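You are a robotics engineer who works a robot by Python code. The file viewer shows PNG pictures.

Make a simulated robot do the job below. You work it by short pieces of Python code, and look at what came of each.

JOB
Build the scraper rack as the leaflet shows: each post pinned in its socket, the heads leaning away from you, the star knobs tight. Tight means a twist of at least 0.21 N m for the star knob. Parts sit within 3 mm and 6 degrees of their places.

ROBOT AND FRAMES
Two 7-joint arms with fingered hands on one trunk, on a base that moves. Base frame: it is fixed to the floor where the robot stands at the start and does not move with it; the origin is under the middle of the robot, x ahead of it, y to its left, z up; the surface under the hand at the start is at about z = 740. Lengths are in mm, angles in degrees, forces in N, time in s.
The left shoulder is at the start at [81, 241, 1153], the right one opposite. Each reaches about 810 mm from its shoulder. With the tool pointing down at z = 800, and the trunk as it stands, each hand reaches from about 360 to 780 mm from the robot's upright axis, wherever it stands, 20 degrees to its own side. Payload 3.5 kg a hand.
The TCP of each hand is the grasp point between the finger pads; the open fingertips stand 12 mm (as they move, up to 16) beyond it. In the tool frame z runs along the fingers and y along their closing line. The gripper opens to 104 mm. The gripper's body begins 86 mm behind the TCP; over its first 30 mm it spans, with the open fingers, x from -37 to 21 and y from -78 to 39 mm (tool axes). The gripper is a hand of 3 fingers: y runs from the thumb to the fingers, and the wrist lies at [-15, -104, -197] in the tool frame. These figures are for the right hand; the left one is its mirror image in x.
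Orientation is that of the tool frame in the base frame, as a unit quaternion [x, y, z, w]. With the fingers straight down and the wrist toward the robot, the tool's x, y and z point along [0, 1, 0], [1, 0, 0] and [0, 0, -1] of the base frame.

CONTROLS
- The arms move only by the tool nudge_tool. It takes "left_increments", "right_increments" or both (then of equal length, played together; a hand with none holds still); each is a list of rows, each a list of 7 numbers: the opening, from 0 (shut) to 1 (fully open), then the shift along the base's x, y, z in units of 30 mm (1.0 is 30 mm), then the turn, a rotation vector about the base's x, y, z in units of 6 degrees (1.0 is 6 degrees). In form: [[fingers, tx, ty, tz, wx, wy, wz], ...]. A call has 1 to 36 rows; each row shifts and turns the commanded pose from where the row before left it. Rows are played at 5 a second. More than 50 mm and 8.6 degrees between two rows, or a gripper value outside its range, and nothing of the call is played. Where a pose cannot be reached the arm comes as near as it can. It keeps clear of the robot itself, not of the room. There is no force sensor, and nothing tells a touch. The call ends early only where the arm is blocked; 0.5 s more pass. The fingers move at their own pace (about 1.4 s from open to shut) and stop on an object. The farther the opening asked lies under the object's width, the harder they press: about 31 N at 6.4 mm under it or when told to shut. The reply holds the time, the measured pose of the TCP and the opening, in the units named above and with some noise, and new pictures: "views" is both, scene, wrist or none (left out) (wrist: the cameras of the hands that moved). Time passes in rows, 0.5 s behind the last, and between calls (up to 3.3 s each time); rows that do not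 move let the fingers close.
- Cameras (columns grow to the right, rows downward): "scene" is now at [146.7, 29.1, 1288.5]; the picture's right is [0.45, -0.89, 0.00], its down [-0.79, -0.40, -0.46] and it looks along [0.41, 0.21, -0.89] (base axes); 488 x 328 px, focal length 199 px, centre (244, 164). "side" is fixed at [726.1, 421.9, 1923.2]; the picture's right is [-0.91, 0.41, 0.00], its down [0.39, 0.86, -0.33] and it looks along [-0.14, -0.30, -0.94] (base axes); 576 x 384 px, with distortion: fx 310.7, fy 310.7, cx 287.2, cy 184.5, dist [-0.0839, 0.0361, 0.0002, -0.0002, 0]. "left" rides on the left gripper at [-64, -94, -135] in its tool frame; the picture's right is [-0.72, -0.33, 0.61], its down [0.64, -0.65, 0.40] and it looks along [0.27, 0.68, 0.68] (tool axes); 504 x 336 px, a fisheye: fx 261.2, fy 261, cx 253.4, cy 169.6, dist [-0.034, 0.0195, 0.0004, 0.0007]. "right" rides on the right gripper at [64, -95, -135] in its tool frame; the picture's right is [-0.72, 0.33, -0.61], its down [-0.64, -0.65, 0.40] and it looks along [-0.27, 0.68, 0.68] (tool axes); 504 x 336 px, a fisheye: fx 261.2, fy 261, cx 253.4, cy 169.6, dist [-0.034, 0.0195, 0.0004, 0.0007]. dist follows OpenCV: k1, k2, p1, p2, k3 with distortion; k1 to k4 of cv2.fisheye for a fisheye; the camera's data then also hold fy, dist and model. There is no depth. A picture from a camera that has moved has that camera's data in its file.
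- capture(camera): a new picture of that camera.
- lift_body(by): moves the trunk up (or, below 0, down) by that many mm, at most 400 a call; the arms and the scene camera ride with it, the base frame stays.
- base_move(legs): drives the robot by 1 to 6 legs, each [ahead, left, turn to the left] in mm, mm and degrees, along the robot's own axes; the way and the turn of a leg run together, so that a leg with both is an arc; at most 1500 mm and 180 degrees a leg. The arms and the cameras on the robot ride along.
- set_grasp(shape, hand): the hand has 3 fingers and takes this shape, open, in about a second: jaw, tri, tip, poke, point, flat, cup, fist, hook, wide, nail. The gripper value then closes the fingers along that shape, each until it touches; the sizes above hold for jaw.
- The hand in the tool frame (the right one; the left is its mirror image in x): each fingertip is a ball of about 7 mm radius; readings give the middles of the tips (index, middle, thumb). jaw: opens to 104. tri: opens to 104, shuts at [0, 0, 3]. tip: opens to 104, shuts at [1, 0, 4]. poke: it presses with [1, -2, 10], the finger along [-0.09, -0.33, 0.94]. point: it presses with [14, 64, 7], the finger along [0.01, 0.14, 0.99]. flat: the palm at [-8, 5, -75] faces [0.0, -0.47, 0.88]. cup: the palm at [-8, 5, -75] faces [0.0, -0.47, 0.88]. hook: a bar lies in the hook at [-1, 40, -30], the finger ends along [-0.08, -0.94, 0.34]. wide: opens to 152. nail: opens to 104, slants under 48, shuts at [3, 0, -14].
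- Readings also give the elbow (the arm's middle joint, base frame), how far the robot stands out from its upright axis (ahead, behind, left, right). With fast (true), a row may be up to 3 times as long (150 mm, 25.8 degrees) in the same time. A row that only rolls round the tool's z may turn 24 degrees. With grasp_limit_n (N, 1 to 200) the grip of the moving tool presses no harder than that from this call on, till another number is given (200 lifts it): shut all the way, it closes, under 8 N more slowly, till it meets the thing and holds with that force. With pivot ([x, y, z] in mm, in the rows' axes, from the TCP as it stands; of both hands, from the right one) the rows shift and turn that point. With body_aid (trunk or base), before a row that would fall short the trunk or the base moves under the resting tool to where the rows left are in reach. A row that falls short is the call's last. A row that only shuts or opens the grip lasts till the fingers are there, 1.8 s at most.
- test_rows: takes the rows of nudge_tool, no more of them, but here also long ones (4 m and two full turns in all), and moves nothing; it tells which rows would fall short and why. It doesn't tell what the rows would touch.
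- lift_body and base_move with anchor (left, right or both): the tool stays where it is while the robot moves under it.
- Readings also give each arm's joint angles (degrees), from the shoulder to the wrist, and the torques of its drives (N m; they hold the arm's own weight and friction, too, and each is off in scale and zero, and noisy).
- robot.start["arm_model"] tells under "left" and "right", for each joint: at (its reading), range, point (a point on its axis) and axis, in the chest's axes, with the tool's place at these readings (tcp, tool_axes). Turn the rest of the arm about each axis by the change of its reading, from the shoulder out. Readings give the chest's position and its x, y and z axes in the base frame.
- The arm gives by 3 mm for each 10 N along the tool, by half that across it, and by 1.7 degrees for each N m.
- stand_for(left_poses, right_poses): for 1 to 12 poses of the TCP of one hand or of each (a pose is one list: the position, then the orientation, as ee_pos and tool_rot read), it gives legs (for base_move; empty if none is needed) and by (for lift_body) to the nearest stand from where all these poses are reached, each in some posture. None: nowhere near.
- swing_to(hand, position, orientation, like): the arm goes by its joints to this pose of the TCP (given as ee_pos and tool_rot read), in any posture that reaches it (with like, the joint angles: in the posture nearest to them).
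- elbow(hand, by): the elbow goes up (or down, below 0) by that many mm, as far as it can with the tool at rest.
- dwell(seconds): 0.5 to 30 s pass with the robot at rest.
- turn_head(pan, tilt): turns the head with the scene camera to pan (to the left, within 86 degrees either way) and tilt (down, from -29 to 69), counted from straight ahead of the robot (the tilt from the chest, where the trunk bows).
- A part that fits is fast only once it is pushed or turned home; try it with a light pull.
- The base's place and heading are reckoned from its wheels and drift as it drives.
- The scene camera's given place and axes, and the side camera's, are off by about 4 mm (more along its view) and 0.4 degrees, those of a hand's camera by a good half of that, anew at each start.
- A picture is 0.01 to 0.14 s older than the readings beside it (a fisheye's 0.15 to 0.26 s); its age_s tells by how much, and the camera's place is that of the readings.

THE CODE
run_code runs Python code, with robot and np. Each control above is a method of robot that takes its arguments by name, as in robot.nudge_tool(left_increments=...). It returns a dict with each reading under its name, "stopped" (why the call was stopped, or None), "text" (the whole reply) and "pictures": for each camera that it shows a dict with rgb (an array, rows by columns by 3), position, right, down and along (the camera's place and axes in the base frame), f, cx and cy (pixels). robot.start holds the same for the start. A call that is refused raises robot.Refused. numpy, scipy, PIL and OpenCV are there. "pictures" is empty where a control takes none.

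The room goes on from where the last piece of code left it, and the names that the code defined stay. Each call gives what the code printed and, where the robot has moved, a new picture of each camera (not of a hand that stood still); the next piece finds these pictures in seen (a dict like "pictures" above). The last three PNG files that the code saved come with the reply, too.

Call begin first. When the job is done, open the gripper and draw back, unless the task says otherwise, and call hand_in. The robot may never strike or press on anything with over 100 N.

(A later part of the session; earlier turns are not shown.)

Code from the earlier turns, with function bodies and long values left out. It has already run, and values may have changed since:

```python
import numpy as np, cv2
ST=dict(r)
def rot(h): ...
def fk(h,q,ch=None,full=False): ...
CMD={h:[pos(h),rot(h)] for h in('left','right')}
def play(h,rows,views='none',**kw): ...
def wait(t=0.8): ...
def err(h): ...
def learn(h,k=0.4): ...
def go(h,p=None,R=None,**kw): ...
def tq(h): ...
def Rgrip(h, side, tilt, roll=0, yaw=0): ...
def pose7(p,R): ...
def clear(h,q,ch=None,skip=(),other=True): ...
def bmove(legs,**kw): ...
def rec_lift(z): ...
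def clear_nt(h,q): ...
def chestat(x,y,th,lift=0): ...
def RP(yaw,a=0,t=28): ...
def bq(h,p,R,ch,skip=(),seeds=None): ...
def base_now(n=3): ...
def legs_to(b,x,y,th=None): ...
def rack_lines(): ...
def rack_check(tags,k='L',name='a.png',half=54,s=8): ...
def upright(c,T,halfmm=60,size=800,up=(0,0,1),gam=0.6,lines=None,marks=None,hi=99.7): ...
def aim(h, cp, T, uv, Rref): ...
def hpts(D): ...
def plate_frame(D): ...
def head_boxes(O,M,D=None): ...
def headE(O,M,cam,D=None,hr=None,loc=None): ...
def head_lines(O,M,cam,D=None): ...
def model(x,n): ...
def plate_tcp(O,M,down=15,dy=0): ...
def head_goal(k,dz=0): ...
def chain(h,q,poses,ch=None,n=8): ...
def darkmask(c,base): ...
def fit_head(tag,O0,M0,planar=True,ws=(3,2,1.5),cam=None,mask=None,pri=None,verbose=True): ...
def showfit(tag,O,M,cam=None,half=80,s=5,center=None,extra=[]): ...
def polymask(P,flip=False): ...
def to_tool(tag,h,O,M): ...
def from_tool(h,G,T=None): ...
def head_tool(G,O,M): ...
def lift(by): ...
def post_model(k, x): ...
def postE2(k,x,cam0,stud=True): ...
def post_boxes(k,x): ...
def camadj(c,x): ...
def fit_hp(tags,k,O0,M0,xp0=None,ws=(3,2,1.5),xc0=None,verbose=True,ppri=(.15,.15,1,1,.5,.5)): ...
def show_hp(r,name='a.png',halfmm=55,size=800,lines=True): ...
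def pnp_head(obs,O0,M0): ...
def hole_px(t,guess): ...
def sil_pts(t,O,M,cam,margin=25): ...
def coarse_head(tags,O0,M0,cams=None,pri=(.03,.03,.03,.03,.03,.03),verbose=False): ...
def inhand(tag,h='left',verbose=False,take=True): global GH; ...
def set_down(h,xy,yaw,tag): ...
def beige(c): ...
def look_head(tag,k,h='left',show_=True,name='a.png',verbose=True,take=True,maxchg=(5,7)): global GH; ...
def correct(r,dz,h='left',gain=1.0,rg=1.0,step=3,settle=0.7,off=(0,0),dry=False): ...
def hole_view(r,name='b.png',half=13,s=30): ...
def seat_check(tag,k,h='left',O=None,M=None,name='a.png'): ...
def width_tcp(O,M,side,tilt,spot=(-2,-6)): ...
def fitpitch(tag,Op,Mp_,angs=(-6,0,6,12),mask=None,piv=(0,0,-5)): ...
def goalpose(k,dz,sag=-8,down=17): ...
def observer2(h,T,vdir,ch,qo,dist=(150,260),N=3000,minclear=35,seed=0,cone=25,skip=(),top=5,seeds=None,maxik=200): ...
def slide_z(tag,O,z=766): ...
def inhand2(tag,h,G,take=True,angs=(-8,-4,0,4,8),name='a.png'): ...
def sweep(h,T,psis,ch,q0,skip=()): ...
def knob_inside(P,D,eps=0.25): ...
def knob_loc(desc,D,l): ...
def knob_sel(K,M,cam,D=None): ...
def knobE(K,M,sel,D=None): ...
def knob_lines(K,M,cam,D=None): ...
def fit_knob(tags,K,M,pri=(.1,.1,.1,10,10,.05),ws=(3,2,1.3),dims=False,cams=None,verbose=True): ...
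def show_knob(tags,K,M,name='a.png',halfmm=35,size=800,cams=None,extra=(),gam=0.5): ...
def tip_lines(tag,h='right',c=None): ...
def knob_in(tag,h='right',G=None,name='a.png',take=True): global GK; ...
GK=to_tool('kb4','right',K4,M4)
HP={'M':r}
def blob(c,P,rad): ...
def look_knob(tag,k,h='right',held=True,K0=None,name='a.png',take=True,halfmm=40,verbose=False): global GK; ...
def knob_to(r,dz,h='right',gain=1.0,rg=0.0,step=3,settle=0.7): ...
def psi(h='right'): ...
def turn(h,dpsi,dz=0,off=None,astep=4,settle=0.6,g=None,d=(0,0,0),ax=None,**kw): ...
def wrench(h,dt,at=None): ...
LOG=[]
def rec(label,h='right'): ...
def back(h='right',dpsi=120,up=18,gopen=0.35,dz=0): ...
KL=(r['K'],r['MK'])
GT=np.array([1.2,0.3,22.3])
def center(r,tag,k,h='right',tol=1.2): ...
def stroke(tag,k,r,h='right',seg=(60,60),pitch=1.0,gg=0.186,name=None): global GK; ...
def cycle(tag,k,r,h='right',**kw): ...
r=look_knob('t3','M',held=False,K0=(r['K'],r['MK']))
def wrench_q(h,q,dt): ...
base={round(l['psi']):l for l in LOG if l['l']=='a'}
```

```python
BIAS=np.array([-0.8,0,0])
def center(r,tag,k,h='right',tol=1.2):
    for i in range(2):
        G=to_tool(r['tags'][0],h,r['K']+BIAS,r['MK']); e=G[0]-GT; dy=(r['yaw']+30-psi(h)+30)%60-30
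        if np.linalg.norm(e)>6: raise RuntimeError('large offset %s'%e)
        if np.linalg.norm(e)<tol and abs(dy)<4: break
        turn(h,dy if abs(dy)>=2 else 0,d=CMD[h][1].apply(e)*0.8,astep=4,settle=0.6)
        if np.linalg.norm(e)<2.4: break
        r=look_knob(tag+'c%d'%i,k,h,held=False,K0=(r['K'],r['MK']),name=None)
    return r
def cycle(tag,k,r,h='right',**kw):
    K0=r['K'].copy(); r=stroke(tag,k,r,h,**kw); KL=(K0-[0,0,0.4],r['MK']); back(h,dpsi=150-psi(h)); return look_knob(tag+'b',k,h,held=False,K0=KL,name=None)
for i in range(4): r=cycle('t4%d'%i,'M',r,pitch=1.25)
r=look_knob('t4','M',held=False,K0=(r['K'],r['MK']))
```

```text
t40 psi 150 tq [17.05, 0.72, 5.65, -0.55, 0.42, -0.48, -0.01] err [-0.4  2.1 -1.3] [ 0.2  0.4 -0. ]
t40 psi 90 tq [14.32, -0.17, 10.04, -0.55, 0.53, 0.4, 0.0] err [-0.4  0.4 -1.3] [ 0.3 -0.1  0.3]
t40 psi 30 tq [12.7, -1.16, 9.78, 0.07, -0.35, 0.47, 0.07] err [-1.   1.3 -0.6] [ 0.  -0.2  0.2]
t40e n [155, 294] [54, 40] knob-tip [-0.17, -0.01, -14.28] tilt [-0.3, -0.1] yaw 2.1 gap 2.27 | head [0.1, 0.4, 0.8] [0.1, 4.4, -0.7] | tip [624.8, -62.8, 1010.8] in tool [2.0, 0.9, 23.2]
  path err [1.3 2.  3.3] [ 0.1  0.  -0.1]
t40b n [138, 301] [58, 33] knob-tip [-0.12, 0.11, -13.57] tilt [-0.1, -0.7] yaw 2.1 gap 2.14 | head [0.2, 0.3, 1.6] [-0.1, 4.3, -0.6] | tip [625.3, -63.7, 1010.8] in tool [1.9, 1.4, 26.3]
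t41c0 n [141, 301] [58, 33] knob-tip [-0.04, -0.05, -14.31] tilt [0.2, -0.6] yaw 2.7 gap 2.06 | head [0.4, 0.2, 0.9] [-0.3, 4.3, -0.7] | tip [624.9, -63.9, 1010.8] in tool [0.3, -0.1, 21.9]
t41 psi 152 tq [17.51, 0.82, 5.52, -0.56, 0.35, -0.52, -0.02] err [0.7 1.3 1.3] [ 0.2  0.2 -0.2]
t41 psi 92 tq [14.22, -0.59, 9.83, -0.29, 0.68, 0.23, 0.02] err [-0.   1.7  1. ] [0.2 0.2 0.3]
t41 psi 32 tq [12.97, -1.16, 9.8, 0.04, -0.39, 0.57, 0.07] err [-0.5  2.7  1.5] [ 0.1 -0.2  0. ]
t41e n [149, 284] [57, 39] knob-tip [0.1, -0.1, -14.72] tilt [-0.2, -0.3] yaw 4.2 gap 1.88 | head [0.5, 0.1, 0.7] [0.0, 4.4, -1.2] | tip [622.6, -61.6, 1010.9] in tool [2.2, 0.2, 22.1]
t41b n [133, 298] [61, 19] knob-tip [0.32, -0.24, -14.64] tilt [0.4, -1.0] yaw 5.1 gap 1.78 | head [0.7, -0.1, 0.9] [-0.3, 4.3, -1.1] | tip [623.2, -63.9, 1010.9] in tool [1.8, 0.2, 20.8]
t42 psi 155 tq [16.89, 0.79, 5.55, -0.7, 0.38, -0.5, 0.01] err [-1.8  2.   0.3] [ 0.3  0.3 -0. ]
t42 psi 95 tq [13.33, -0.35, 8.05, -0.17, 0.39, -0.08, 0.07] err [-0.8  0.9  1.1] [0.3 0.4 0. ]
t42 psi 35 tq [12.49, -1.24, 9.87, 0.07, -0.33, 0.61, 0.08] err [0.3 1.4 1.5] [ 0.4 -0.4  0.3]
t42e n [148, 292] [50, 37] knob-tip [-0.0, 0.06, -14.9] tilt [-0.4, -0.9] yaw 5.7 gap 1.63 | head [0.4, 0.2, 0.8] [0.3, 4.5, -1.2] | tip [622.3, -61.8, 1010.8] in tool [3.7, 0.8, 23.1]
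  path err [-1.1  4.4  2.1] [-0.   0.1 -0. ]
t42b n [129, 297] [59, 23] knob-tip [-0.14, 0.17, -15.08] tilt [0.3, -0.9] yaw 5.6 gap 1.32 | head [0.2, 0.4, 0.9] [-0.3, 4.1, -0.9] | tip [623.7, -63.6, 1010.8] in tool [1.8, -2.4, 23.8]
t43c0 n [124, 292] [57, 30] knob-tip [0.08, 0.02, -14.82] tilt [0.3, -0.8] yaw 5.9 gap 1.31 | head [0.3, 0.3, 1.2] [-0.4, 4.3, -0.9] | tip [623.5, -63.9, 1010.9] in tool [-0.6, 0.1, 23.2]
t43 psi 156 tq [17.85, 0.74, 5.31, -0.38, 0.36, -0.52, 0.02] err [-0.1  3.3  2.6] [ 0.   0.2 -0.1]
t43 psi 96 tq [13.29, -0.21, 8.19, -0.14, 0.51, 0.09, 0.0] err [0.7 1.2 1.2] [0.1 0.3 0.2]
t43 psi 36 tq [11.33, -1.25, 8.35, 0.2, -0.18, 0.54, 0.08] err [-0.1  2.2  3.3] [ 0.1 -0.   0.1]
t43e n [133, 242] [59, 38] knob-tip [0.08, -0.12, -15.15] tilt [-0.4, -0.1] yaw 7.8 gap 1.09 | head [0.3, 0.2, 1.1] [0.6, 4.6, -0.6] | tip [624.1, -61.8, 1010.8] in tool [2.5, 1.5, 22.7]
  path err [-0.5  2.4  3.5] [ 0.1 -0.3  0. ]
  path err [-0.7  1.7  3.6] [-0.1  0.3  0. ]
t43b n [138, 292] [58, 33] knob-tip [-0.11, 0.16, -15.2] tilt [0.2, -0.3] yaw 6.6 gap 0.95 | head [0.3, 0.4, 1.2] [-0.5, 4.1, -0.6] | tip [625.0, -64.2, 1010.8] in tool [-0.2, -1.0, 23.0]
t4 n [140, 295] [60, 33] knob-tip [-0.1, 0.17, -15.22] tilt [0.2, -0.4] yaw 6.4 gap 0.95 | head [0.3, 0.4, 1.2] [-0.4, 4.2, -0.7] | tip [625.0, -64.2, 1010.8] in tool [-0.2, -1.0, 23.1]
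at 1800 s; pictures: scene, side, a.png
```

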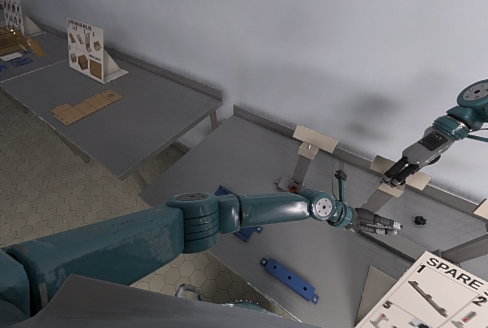

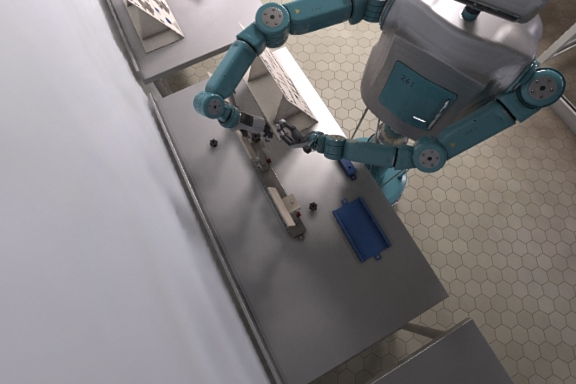

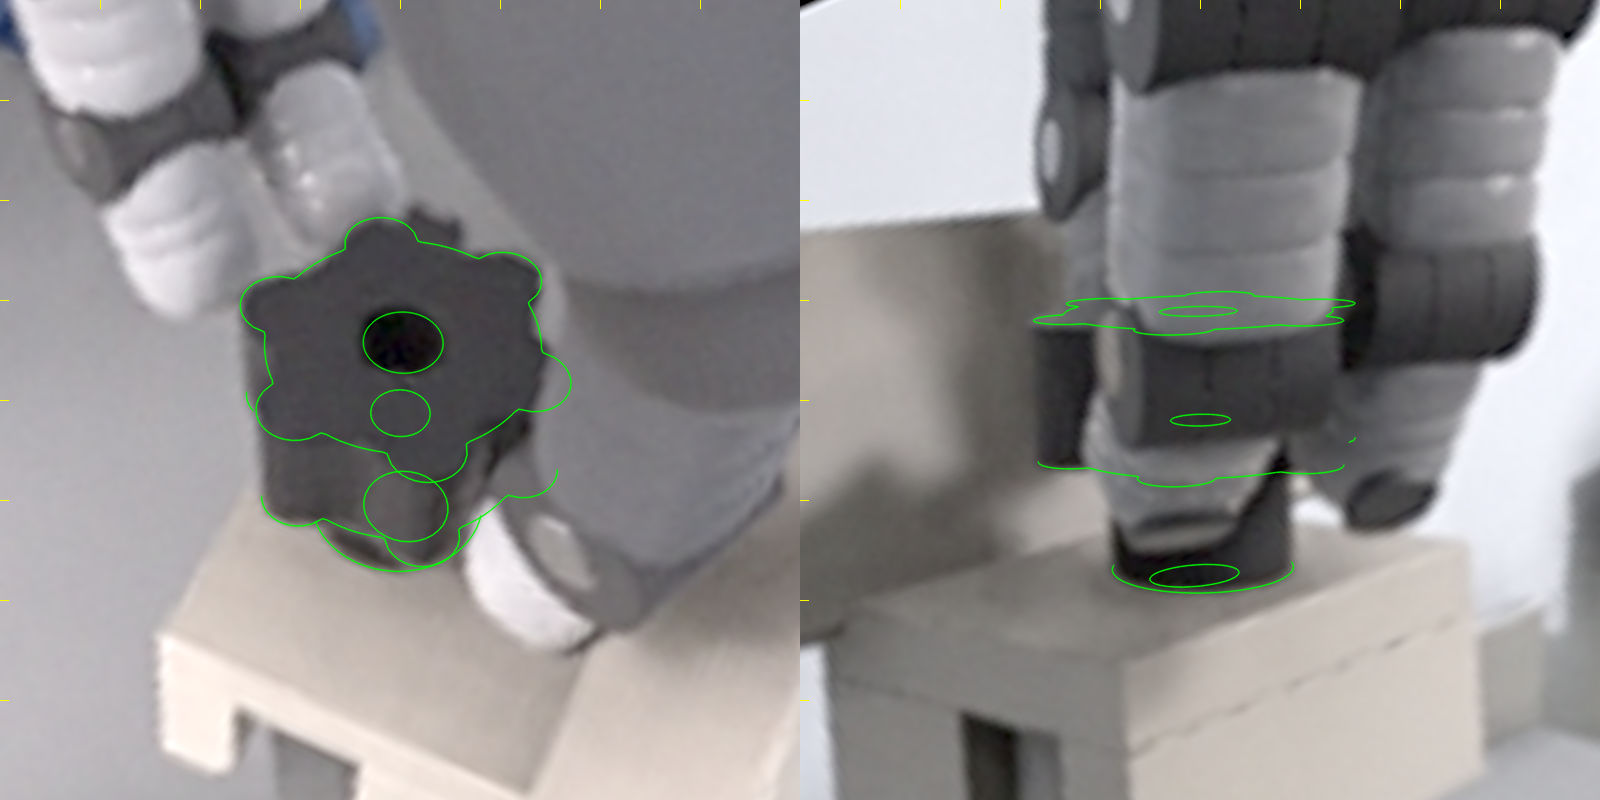

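```python
def back(h='right',dpsi=120,up=18,gopen=0.35,dz=0):
    play(h,[[0.30,0,0,0,0,0,0]]*2); wait(0.5)
    go(h,CMD[h][0]+[0,0,up],step=6,free=False,check=False,settle=0)
    turn(h,dpsi,astep=8,g=gopen,settle=0.6); learn(h)
    go(h,CMD[h][0]+[0,0,dz-up],step=5,free=True,check=False,settle=0.7)
def fine_stroke(tag,k,r,h='right',end=31,stepdeg=21,lim=0.17,gg=0.186,vis=True):
    global GK
    r=center(r,tag,k,h); play(h,[[gg,0,0,0,0,0,0]]); wait(0.5); GK=(GT.copy(),rot(h).as_matrix().T@r['MK']); y0=r['yaw']-psi(h); j=0; T7=[tq(h)[6]]; print('start psi %.0f J7 %.2f'%(psi(h),T7[0])); hit=False
    while psi(h)>end+1:
        a=min(stepdeg,psi(h)-end); turn(h,-a,dz=-1.25*a/360,astep=5.3,settle=0.5); t=tq(h); T7.append(t[6]); tp=np.array(ST[h+'_fingertips'])
        print('  psi %.0f'%psi(h),'wrist',t[4:].round(2).tolist(),'tips x',tp[:,0].tolist()); j+=1
        if abs(t[6]-0.02)>lim: hit=True; break
    r=look_knob(tag+'e',k,h,name='a.png'); print('  lag %.1f'%((r['yaw']-psi(h)-y0+30)%60-30)); r['hit']=hit; return r
learn('right'); K0=r['K'].copy()
r=fine_stroke('t5','M',r)
```

```text
start psi 156 J7 0.01
  psi 135 wrist [0.32, -0.33, -0.01] tips x [8.4, -9.3, 0.6]
  psi 114 wrist [0.41, -0.16, 0.02] tips x [8.8, -8.2, -0.2]
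  psi 93 wrist [0.49, 0.13, 0.0] tips x [8.2, -8.2, -0.2]
  psi 72 wrist [0.34, 0.42, 0.01] tips x [8.2, -8.2, -0.2]
  psi 51 wrist [0.04, 0.62, -0.01] tips x [8.2, -8.2, -0.2]
  psi 31 wrist [-0.16, 0.31, 0.0] tips x [8.0, -8.2, -0.2]
t5e n [155, 278] [59, 40] knob-tip [0.09, -0.12, -16.01] tilt [-0.4, -0.5] yaw 1.9 gap 0.57 | head [0.5, 0.1, 0.7] [-0.1, 4.3, -1.3] | tip [622.5, -61.6, 1010.8] in tool [3.7, 0.1, 20.8]
  lag 0.9
at 1813 s; pictures: scene, right, side, a.png
```

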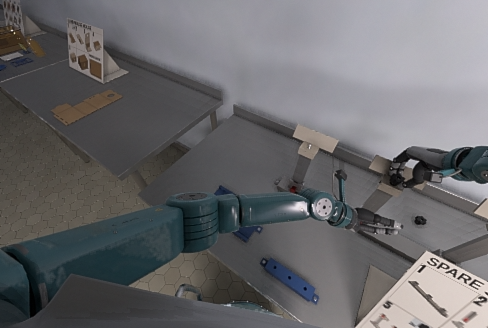

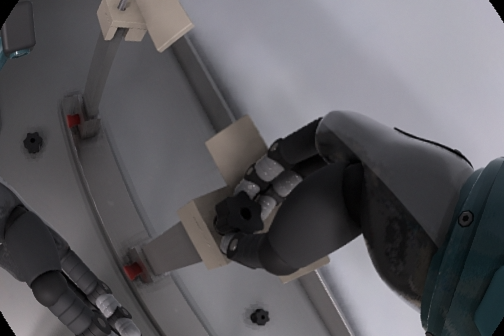

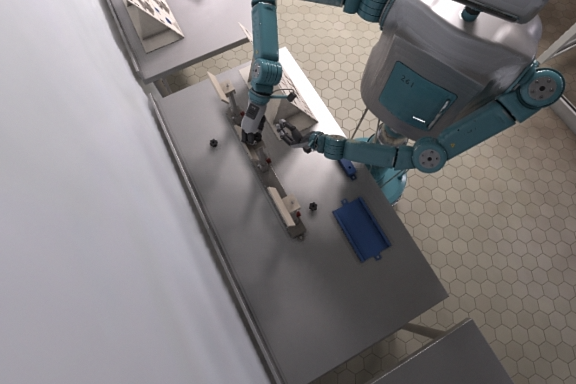

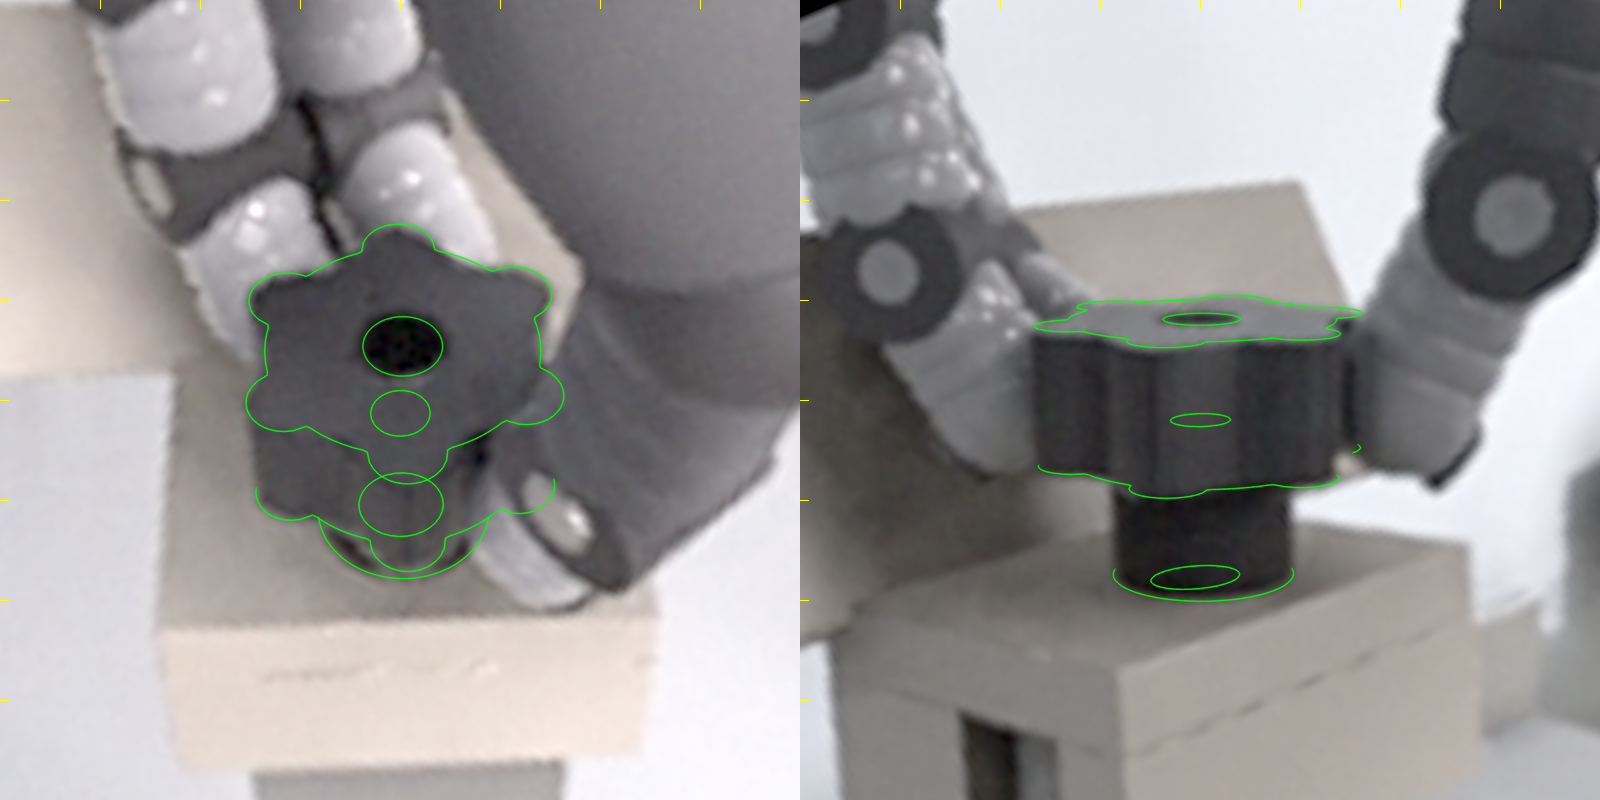

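```python
def reback(tag,k,r,h='right',K0=None):
    st=(r['yaw']+30-125)%60+125
    if st>156: st-=60
    back(h,dpsi=st-psi(h)); return look_knob(tag+'b',k,h,held=False,K0=(r['K'] if K0 is None else K0,r['MK']),name=None)
for i in range(3):
    r=reback('t6%d'%i,'M',r,K0=K0-[0,0,0.4]); K0=r['K'].copy()
    r=fine_stroke('t6%d'%i,'M',r,end=30,stepdeg=20.5,lim=0.14)
    if r['hit']: break
```

```text
t60b n [141, 286] [54, 27] knob-tip [0.14, -0.17, -15.67] tilt [0.4, -0.8] yaw 3.1 gap 0.57 | head [0.5, 0.1, 1.1] [-0.6, 4.0, -0.8] | tip [624.8, -64.5, 1010.8] in tool [0.4, -0.6, 19.8]
t60c0 n [130, 291] [55, 31] knob-tip [-0.02, 0.12, -15.3] tilt [0.3, -0.9] yaw 2.9 gap 0.56 | head [0.4, 0.2, 1.5] [-0.5, 4.2, -0.7] | tip [624.9, -64.3, 1010.8] in tool [0.8, -0.6, 22.8]
start psi 152 J7 -0.01
  psi 131 wrist [0.78, -0.33, 0.06] tips x [9.2, -8.5, -0.3]
  psi 111 wrist [0.72, 0.02, 0.1] tips x [8.7, -8.1, -0.3]
  psi 90 wrist [0.65, 0.29, 0.01] tips x [8.7, -8.1, -0.3]
  psi 70 wrist [0.37, 0.68, 0.02] tips x [8.7, -8.1, -0.3]
  psi 49 wrist [-0.02, 0.87, 0.04] tips x [8.0, -8.9, -0.6]
  psi 30 wrist [-0.38, 0.53, 0.08] tips x [8.8, -9.0, -1.1]
t60e n [124, 228] [59, 40] knob-tip [-0.07, 0.07, -16.15] tilt [-0.6, -0.7] yaw 3.8 gap 0.53 | head [0.3, -1.2, 0.6] [1.9, 4.2, 0.7] | tip [623.8, -60.9, 1010.8] in tool [2.8, 1.0, 23.4]
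  lag 2.9
t61b n [120, 291] [57, 26] knob-tip [0.13, -0.05, -16.07] tilt [0.5, -0.8] yaw 4.3 gap 0.24 | head [0.6, 0.5, 1.0] [-0.6, 2.6, -1.5] | tip [624.9, -64.3, 1010.8] in tool [2.2, -0.6, 23.6]
start psi 154 J7 0.01
  psi 133 wrist [0.87, -0.46, 0.06] tips x [9.0, -8.6, -0.3]
  psi 113 wrist [0.59, -0.14, 0.0] tips x [9.0, -8.6, -0.3]
  psi 92 wrist [0.34, 0.13, -0.02] tips x [9.0, -9.5, -0.3]
  psi 72 wrist [0.28, 0.4, -0.02] tips x [9.0, -8.7, 0.1]
  psi 51 wrist [0.0, 0.79, 0.0] tips x [9.0, -8.7, 0.1]
  psi 31 wrist [-0.09, 0.23, 0.3] tips x [9.0, -9.2, -1.4]
t61e n [156, 289] [54, 41] knob-tip [0.09, -0.26, -16.39] tilt [-0.1, -0.2] yaw 6.9 gap 0.12 | head [0.3, 0.7, 0.9] [0.2, 2.2, -2.4] | tip [625.0, -63.2, 1010.8] in tool [0.8, 0.7, 24.5]
  lag 5.6
at 1861 s; pictures: scene, side, a.png
```

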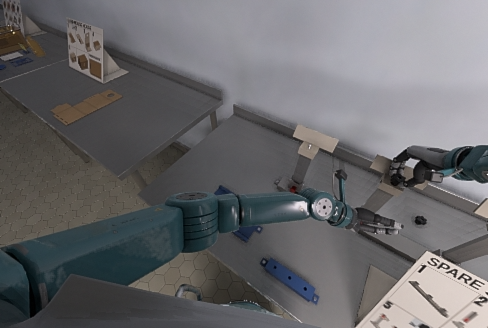

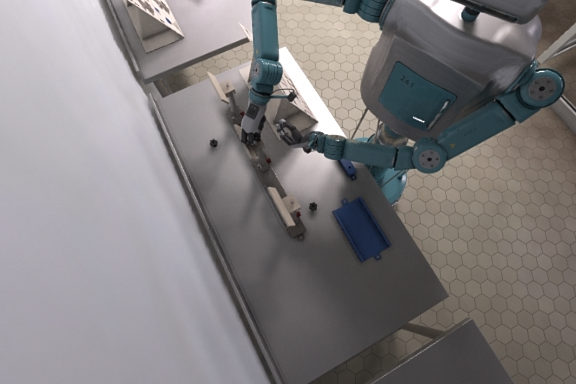

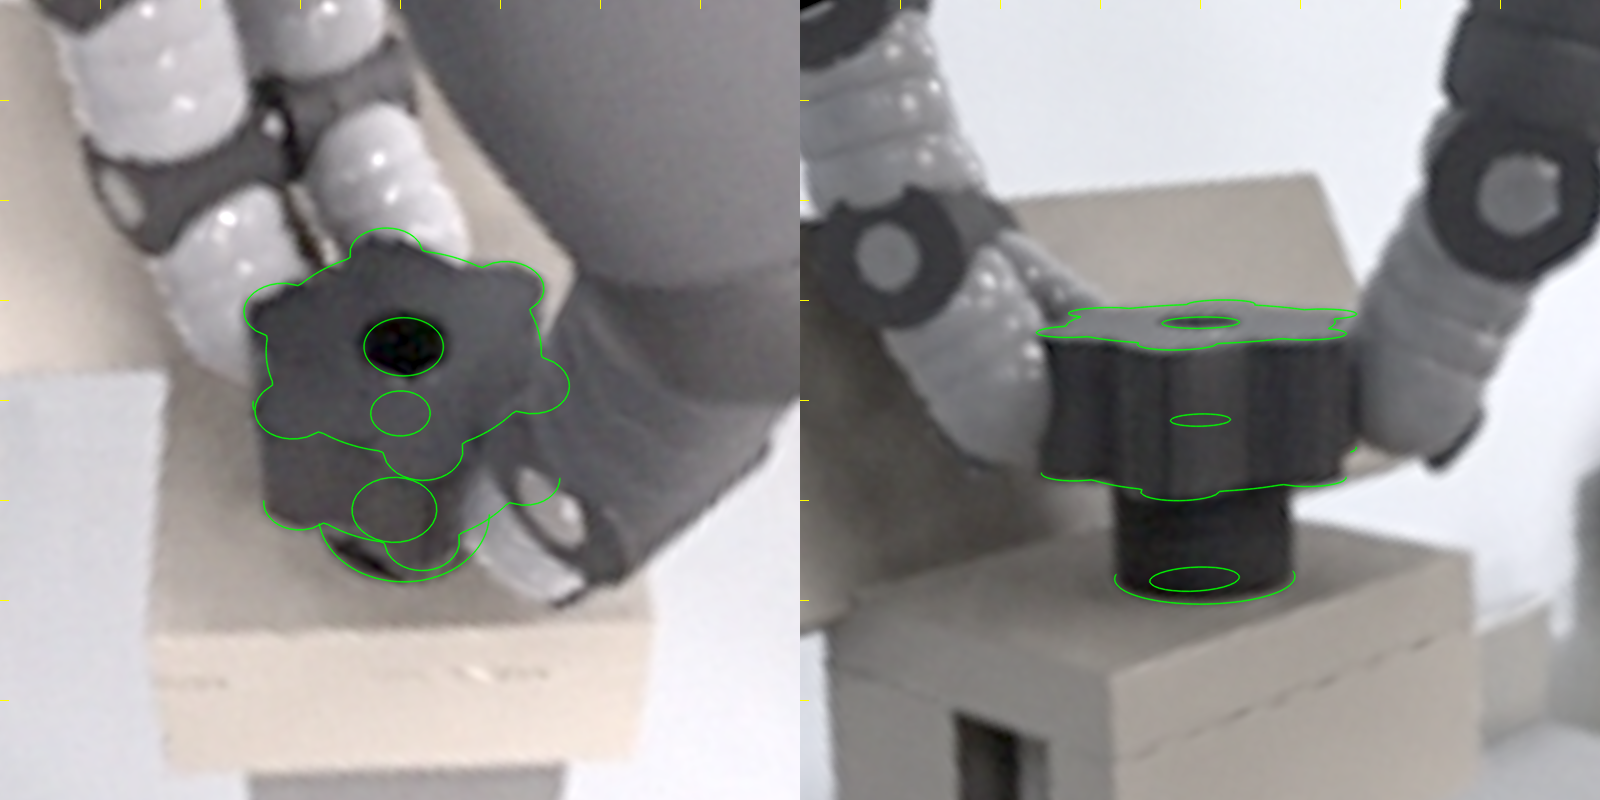

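```python
HP['M']=dict(HP['M'],O=r['O'],M=r['M'])
def regrip_at(tag,k,r,target=100,h='right'):
    st=(r['yaw']+30-(target-30))%60+(target-30); back(h,dpsi=st-psi(h)); return look_knob(tag+'b',k,h,held=False,K0=(r['K'],r['MK']),name=None)
r=regrip_at('t7','M',r,target=110); r=center(r,'t7','M'); print(psi())
def avg_tq(h,n=3):
    T=[tq(h)]
    for i in range(n-1): wait(0.5); T.append(tq(h))
    return np.array(T)
Topen=avg_tq('right'); print(Topen.round(2).tolist()); y_open=r['yaw']
play('right',[[0.186,0,0,0,0,0,0]]); wait(0.6); GK=(GT.copy(),rot('right').as_matrix().T@r['MK'])
print(tq('right').round(2).tolist(),ST['right_fingertips'])
for i in range(5):
    turn('right',-2.5,astep=1.25,settle=0.6); t=tq('right'); r=look_knob('t7%d'%i,'M',name=None)
    print('  psi %.1f'%psi(),'J7 %.2f'%t[6],'wrench',wrench('right',t-Topen.mean(0)).round(2).tolist(),'knob turned %.1f'%((r['yaw']-y_open+30)%60-30),'tips x',np.array(ST['right_fingertips'])[:,0].tolist())
    if t[6]-Topen.mean(0)[6]>0.33: break
```

```text
t7b n [148, 297] [55, 33] knob-tip [0.19, -0.13, -16.79] tilt [-0.6, 0.0] yaw 6.1 gap 0.30 | head [0.5, 0.7, 0.3] [-0.3, 1.5, -1.8] | tip [624.9, -63.9, 1010.8] in tool [-0.1, 0.5, 23.7]
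97.03380641912037
[[13.31, -0.27, 8.13, -0.23, 0.42, 0.01, 0.02], [13.38, -0.12, 7.98, -0.2, 0.42, 0.03, 0.01], [13.26, -0.13, 8.02, -0.2, 0.41, 0.04, -0.02]]
[13.75, 0.07, 7.87, -0.12, 0.36, 0.02, 0.05] [[8.8, 18.5, 4.1], [-9.4, 18.2, 4.0], [-0.5, -20.4, 3.1]]
t70 n [149, 301] [54, 30] knob-tip [0.35, -0.35, -16.63] tilt [-0.7, 0.4] yaw 3.1 gap 0.31 | head [0.6, 0.6, 0.4] [-0.2, 1.4, -2.0] | tip [624.7, -64.3, 1010.8] in tool [1.0, 0.0, 22.2]
  psi 94.5 J7 0.04 wrench [-0.36, -0.11, -0.11, 0.02, -0.03, 0.03] knob turned -3.0 tips x [8.8, -8.9, 0.2]
t71 n [147, 296] [54, 30] knob-tip [0.32, -0.32, -16.79] tilt [-0.8, 0.4] yaw 0.4 gap 0.33 | head [0.6, 0.6, 0.2] [-0.3, 1.3, -2.0] | tip [624.5, -63.6, 1010.8] in tool [0.5, 0.1, 22.4]
  psi 92.0 J7 0.03 wrench [-0.45, -0.79, 0.34, 0.03, -0.01, 0.03] knob turned -5.7 tips x [8.8, -8.9, 0.2]
t72 n [142, 295] [54, 26] knob-tip [0.28, -0.29, -16.82] tilt [-0.5, 0.3] yaw 57.4 gap 0.35 | head [0.6, 0.6, 0.2] [-0.2, 1.3, -2.1] | tip [624.6, -63.5, 1010.8] in tool [0.6, 0.1, 22.5]
  psi 89.5 J7 0.03 wrench [-0.56, -0.73, 0.37, -0.03, 0.0, 0.06] knob turned -8.7 tips x [8.8, -9.5, 0.2]
t73 n [146, 293] [56, 28] knob-tip [0.25, -0.37, -16.79] tilt [-0.4, 0.3] yaw 55.0 gap 0.33 | head [0.6, 0.6, 0.2] [-0.2, 1.3, -2.2] | tip [624.4, -63.6, 1010.8] in tool [0.7, 0.2, 22.4]
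  psi 87.0 J7 0.01 wrench [-0.69, -1.5, 1.44, 0.0, -0.01, 0.02] knob turned -11.1 tips x [8.8, -9.5, 0.2]
t74 n [143, 292] [53, 32] knob-tip [0.24, -0.33, -16.9] tilt [-0.5, 0.5] yaw 52.6 gap 0.28 | head [0.6, 0.6, 0.2] [-0.1, 1.3, -2.2] | tip [624.3, -63.8, 1010.8] in tool [0.7, 0.3, 22.5]
  psi 84.5 J7 0.02 wrench [-0.72, -1.02, 1.38, 0.0, -0.0, 0.04] knob turned -13.5 tips x [8.8, -9.5, 0.2]
at 1880 s; pictures: scene, right, side
```

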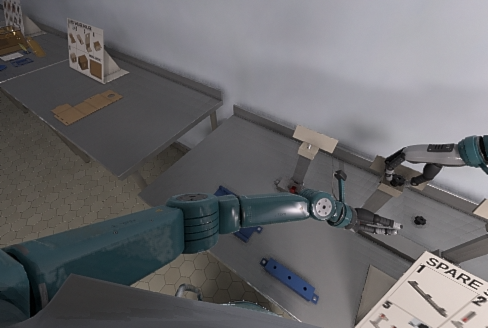

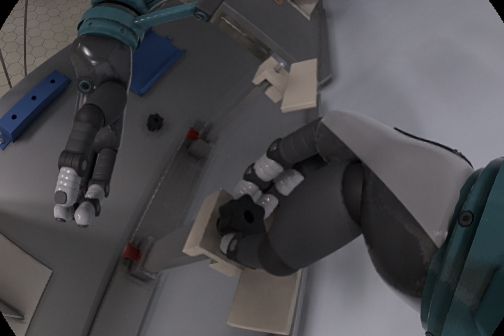

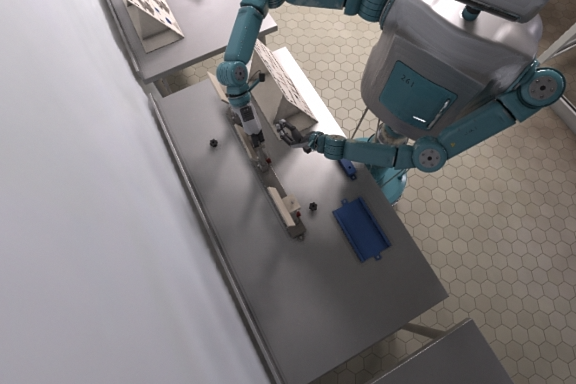

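```python
def creep(tag,k,h='right',end=48,stepdeg=8,lim=0.12,b7=0.02):
    while psi(h)>end+0.5:
        a=min(stepdeg,psi(h)-end); turn(h,-a,dz=-1.25*a/360,astep=4,settle=0.5); t=tq(h)
        print('  psi %.0f'%psi(h),'wrist',t[4:].round(2).tolist(),'tips x',np.array(ST[h+'_fingertips'])[:,0].tolist())
        if t[6]-b7>lim: return True
    return False
hit=creep('t8','M'); r=look_knob('t8','M'); print(hit,'lag',((r['yaw']+30-psi()+30)%60-30))
```

```text
psi 77 wrist [0.31, 0.33, -0.03] tips x [8.8, -9.5, 0.2]
  psi 69 wrist [0.25, 0.47, -0.01] tips x [8.8, -9.5, 0.2]
  psi 61 wrist [0.16, 0.57, 0.0] tips x [7.7, -7.9, 0.2]
  psi 53 wrist [-0.08, 1.0, 0.04] tips x [7.7, -9.3, 0.2]
  psi 48 wrist [-0.1, 0.63, 0.01] tips x [7.7, -9.3, 0.2]
t8 n [158, 304] [54, 41] knob-tip [-0.12, -0.02, -16.63] tilt [-0.2, -0.1] yaw 15.2 gap 0.04 | head [0.2, 1.0, 0.7] [-0.2, 0.7, -2.1] | tip [626.2, -62.9, 1010.8] in tool [-0.1, 0.2, 22.6]
False lag -2.7941344601432263
at 1887 s; pictures: scene, right, side, a.png
```

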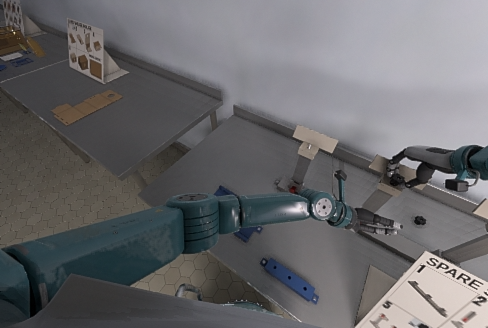

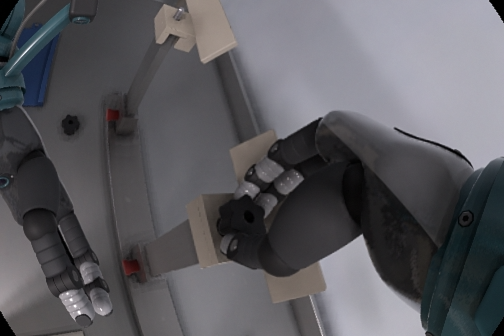

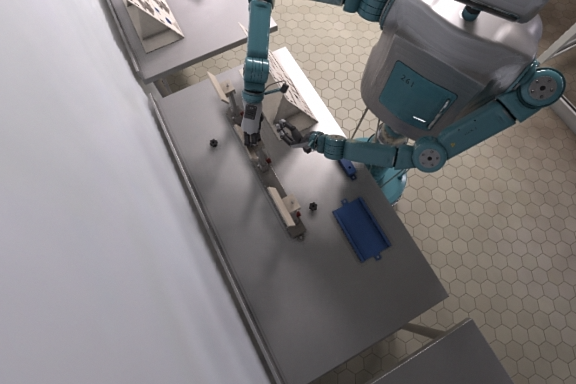

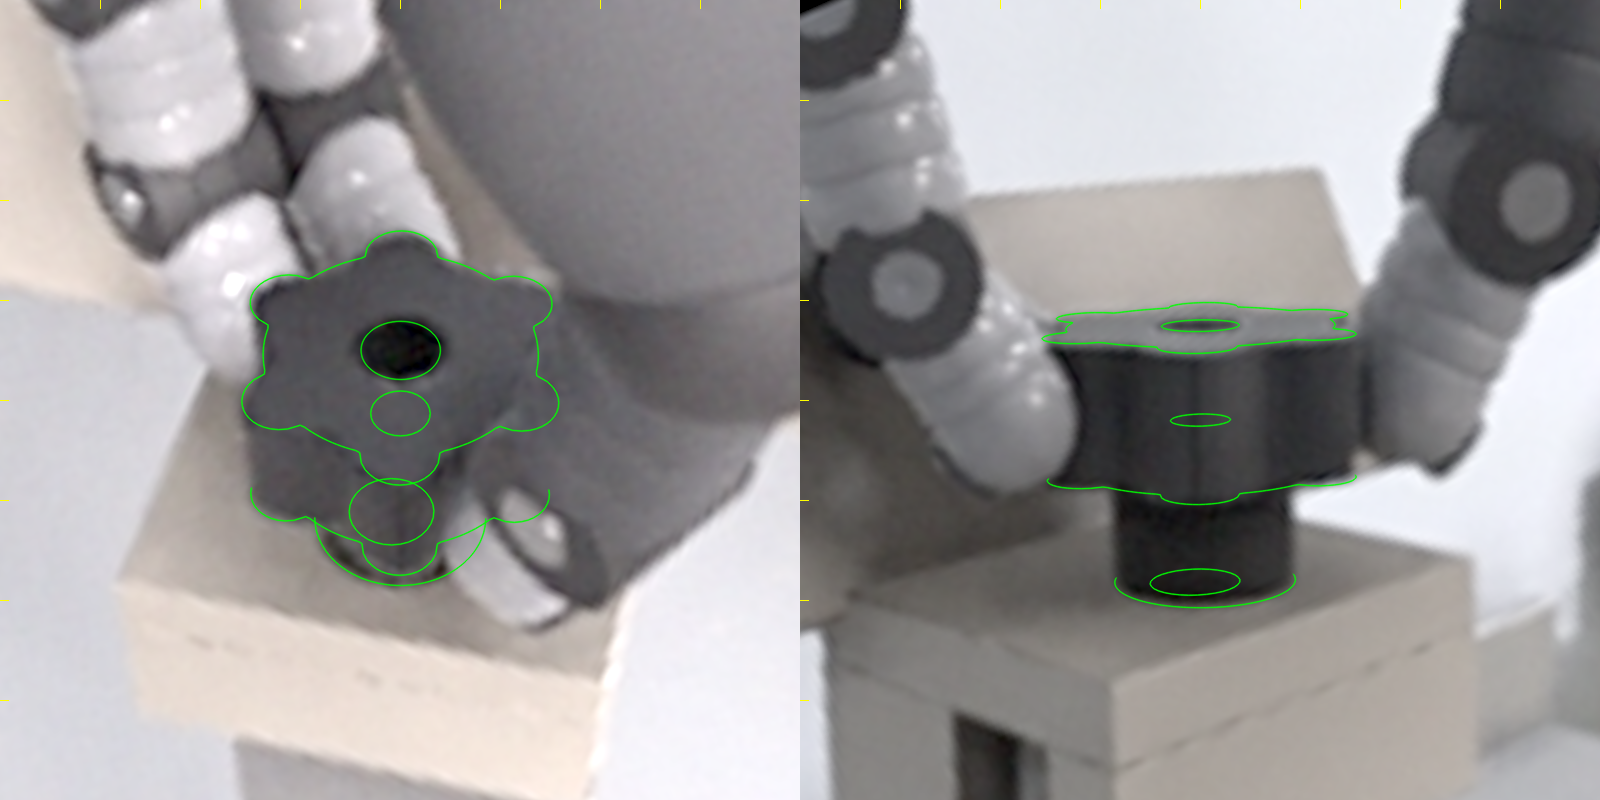

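```python
HP['M']=dict(HP['M'],O=r['O'],M=r['M']); BIAS=np.array([-1.5,0,0])
def regrip_close(tag,k,r,target=110,h='right',gg=0.186):
    global GK
    r=regrip_at(tag,k,r,target=target,h=h); r=center(r,tag,k,h); T=avg_tq(h,2).mean(0); r['Topen']=T
    play(h,[[gg,0,0,0,0,0,0]]); wait(0.6); GK=(GT.copy(),rot(h).as_matrix().T@r['MK']); print('closed at psi %.0f'%psi(h),T[4:].round(2).tolist(),tq(h)[4:].round(2).tolist()); return r
r=regrip_close('t9','M',r); 
hit=creep('t9','M',stepdeg=6); r=look_knob('t9','M'); print(hit,'lag',((r['yaw']+30-psi()+30)%60-30))
```

```text
t9b n [172, 299] [52, 27] knob-tip [0.37, -0.41, -16.38] tilt [-0.8, 0.4] yaw 14.9 gap 0.19 | head [0.5, 0.7, 0.8] [-0.2, 0.9, -1.9] | tip [625.3, -63.6, 1010.8] in tool [0.5, -0.6, 23.1]
closed at psi 105 [0.47, -0.06, -0.02] [0.5, -0.06, 0.01]
  psi 99 wrist [0.46, 0.03, 0.0] tips x [9.3, -8.5, 0.5]
  psi 93 wrist [0.37, 0.11, 0.01] tips x [9.3, -8.5, 0.0]
  psi 87 wrist [0.35, 0.18, -0.01] tips x [8.7, -8.5, 0.0]
  psi 81 wrist [0.3, 0.25, -0.03] tips x [8.7, -8.5, 0.0]
  psi 75 wrist [0.22, 0.29, -0.03] tips x [8.7, -8.5, 0.0]
  psi 69 wrist [0.17, 0.3, 0.03] tips x [8.7, -8.6, -1.2]
  psi 63 wrist [0.15, 0.44, -0.01] tips x [8.9, -9.3, -0.2]
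  psi 57 wrist [0.02, 0.46, -0.01] tips x [8.9, -9.3, -0.8]
  psi 51 wrist [0.0, 0.21, 0.01] tips x [9.6, -7.4, -0.4]
  psi 48 wrist [-0.02, 0.25, 0.03] tips x [9.6, -7.4, 0.1]
t9 n [163, 302] [55, 39] knob-tip [-0.09, -0.08, -16.91] tilt [-0.2, -0.2] yaw 18.6 gap 0.02 | head [0.2, 1.0, 0.4] [-0.1, 0.0, -2.3] | tip [625.2, -64.3, 1010.8] in tool [0.9, 0.3, 21.2]
False lag 0.6236822263115869
at 1911 s; pictures: scene, side, a.png
```

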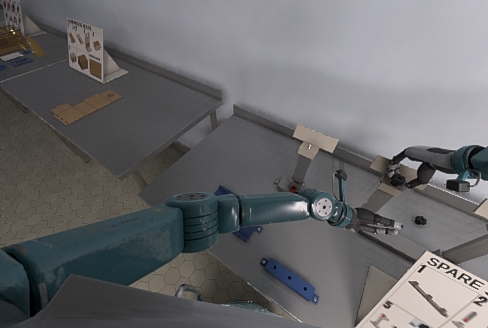

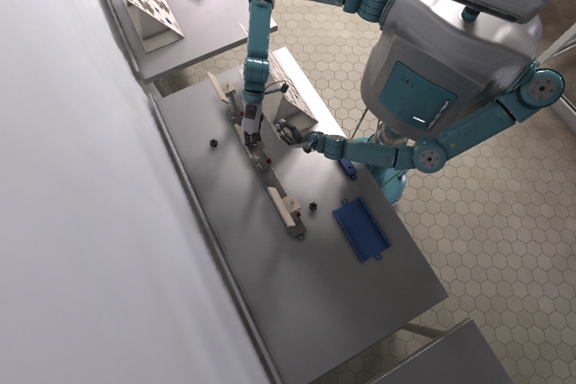

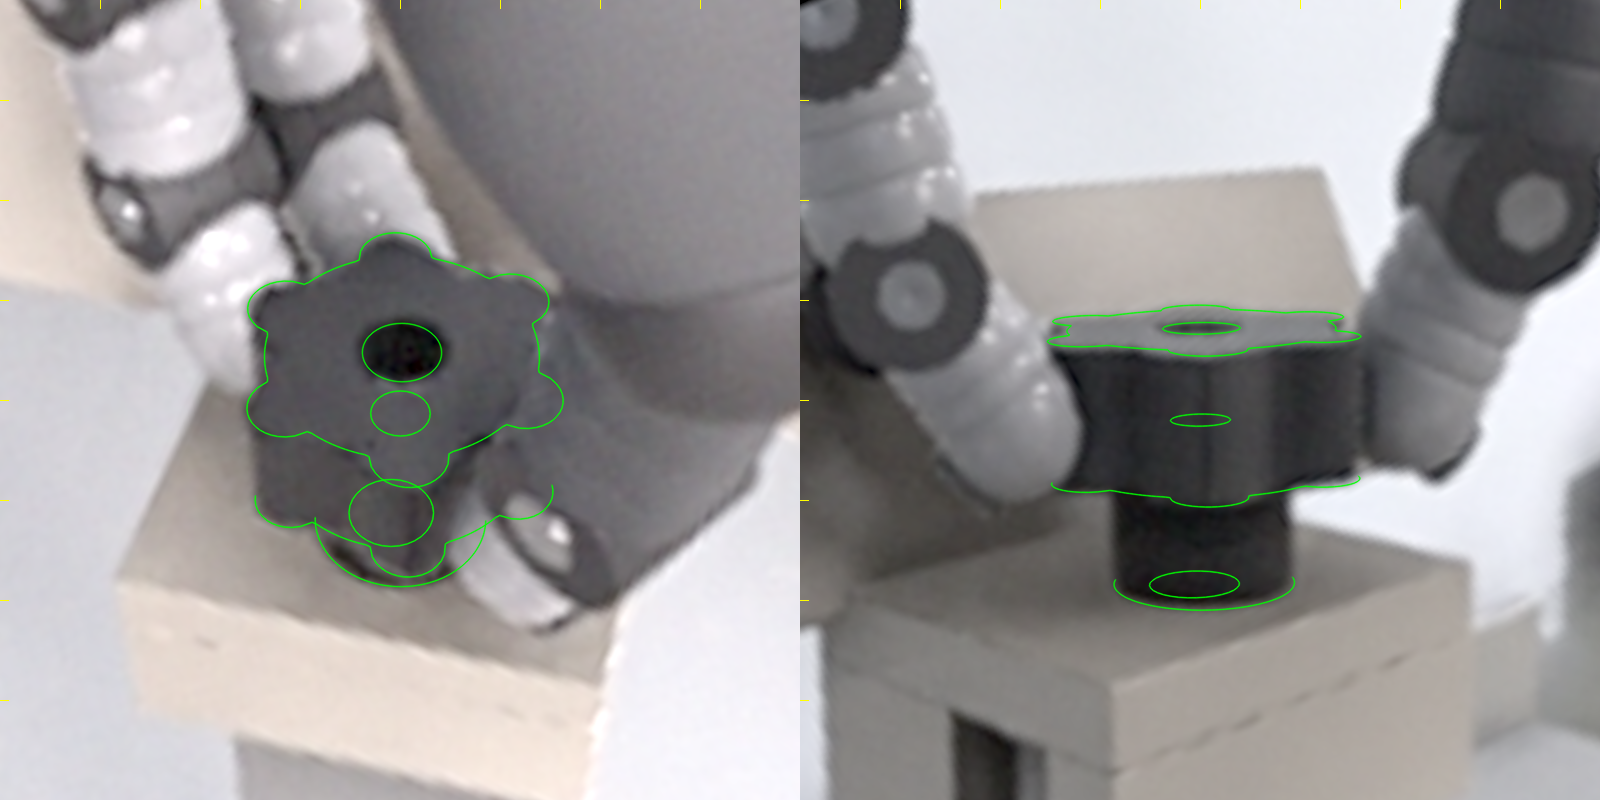

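```python
HP['M']=dict(HP['M'],O=r['O'],M=r['M'])
r=regrip_close('u1','M',r); 
hit=creep('u1','M',stepdeg=5,lim=0.11,b7=0.0); r=look_knob('u1','M'); print(hit,'lag',((r['yaw']+30-psi()+30)%60-30))
```

```text
u1b n [183, 300] [55, 25] knob-tip [0.11, -0.18, -16.77] tilt [-0.2, -0.1] yaw 18.0 gap 0.10 | head [0.4, 0.9, 0.5] [-0.4, 0.3, -2.1] | tip [625.1, -64.2, 1010.8] in tool [-0.9, -0.4, 20.9]
closed at psi 109 [0.48, -0.1, 0.0] [0.4, -0.15, 0.01]
  psi 104 wrist [0.42, -0.04, 0.02] tips x [10.4, -9.6, -0.7]
  psi 99 wrist [0.43, 0.04, 0.0] tips x [8.3, -8.5, -0.3]
  psi 94 wrist [0.4, 0.17, 0.06] tips x [9.2, -7.4, -0.2]
  psi 89 wrist [0.56, 0.34, 0.15] tips x [9.2, -9.9, 0.0]
u1 n [150, 303] [56, 30] knob-tip [0.49, -0.5, -16.54] tilt [-0.6, -0.2] yaw 0.9 gap 0.21 | head [0.7, 0.6, 0.6] [-0.0, 0.5, -2.5] | tip [623.9, -65.1, 1010.8] in tool [2.0, 0.2, 22.5]
True lag 2.209253578223695
at 1928 s; pictures: scene, right, side, a.png
```

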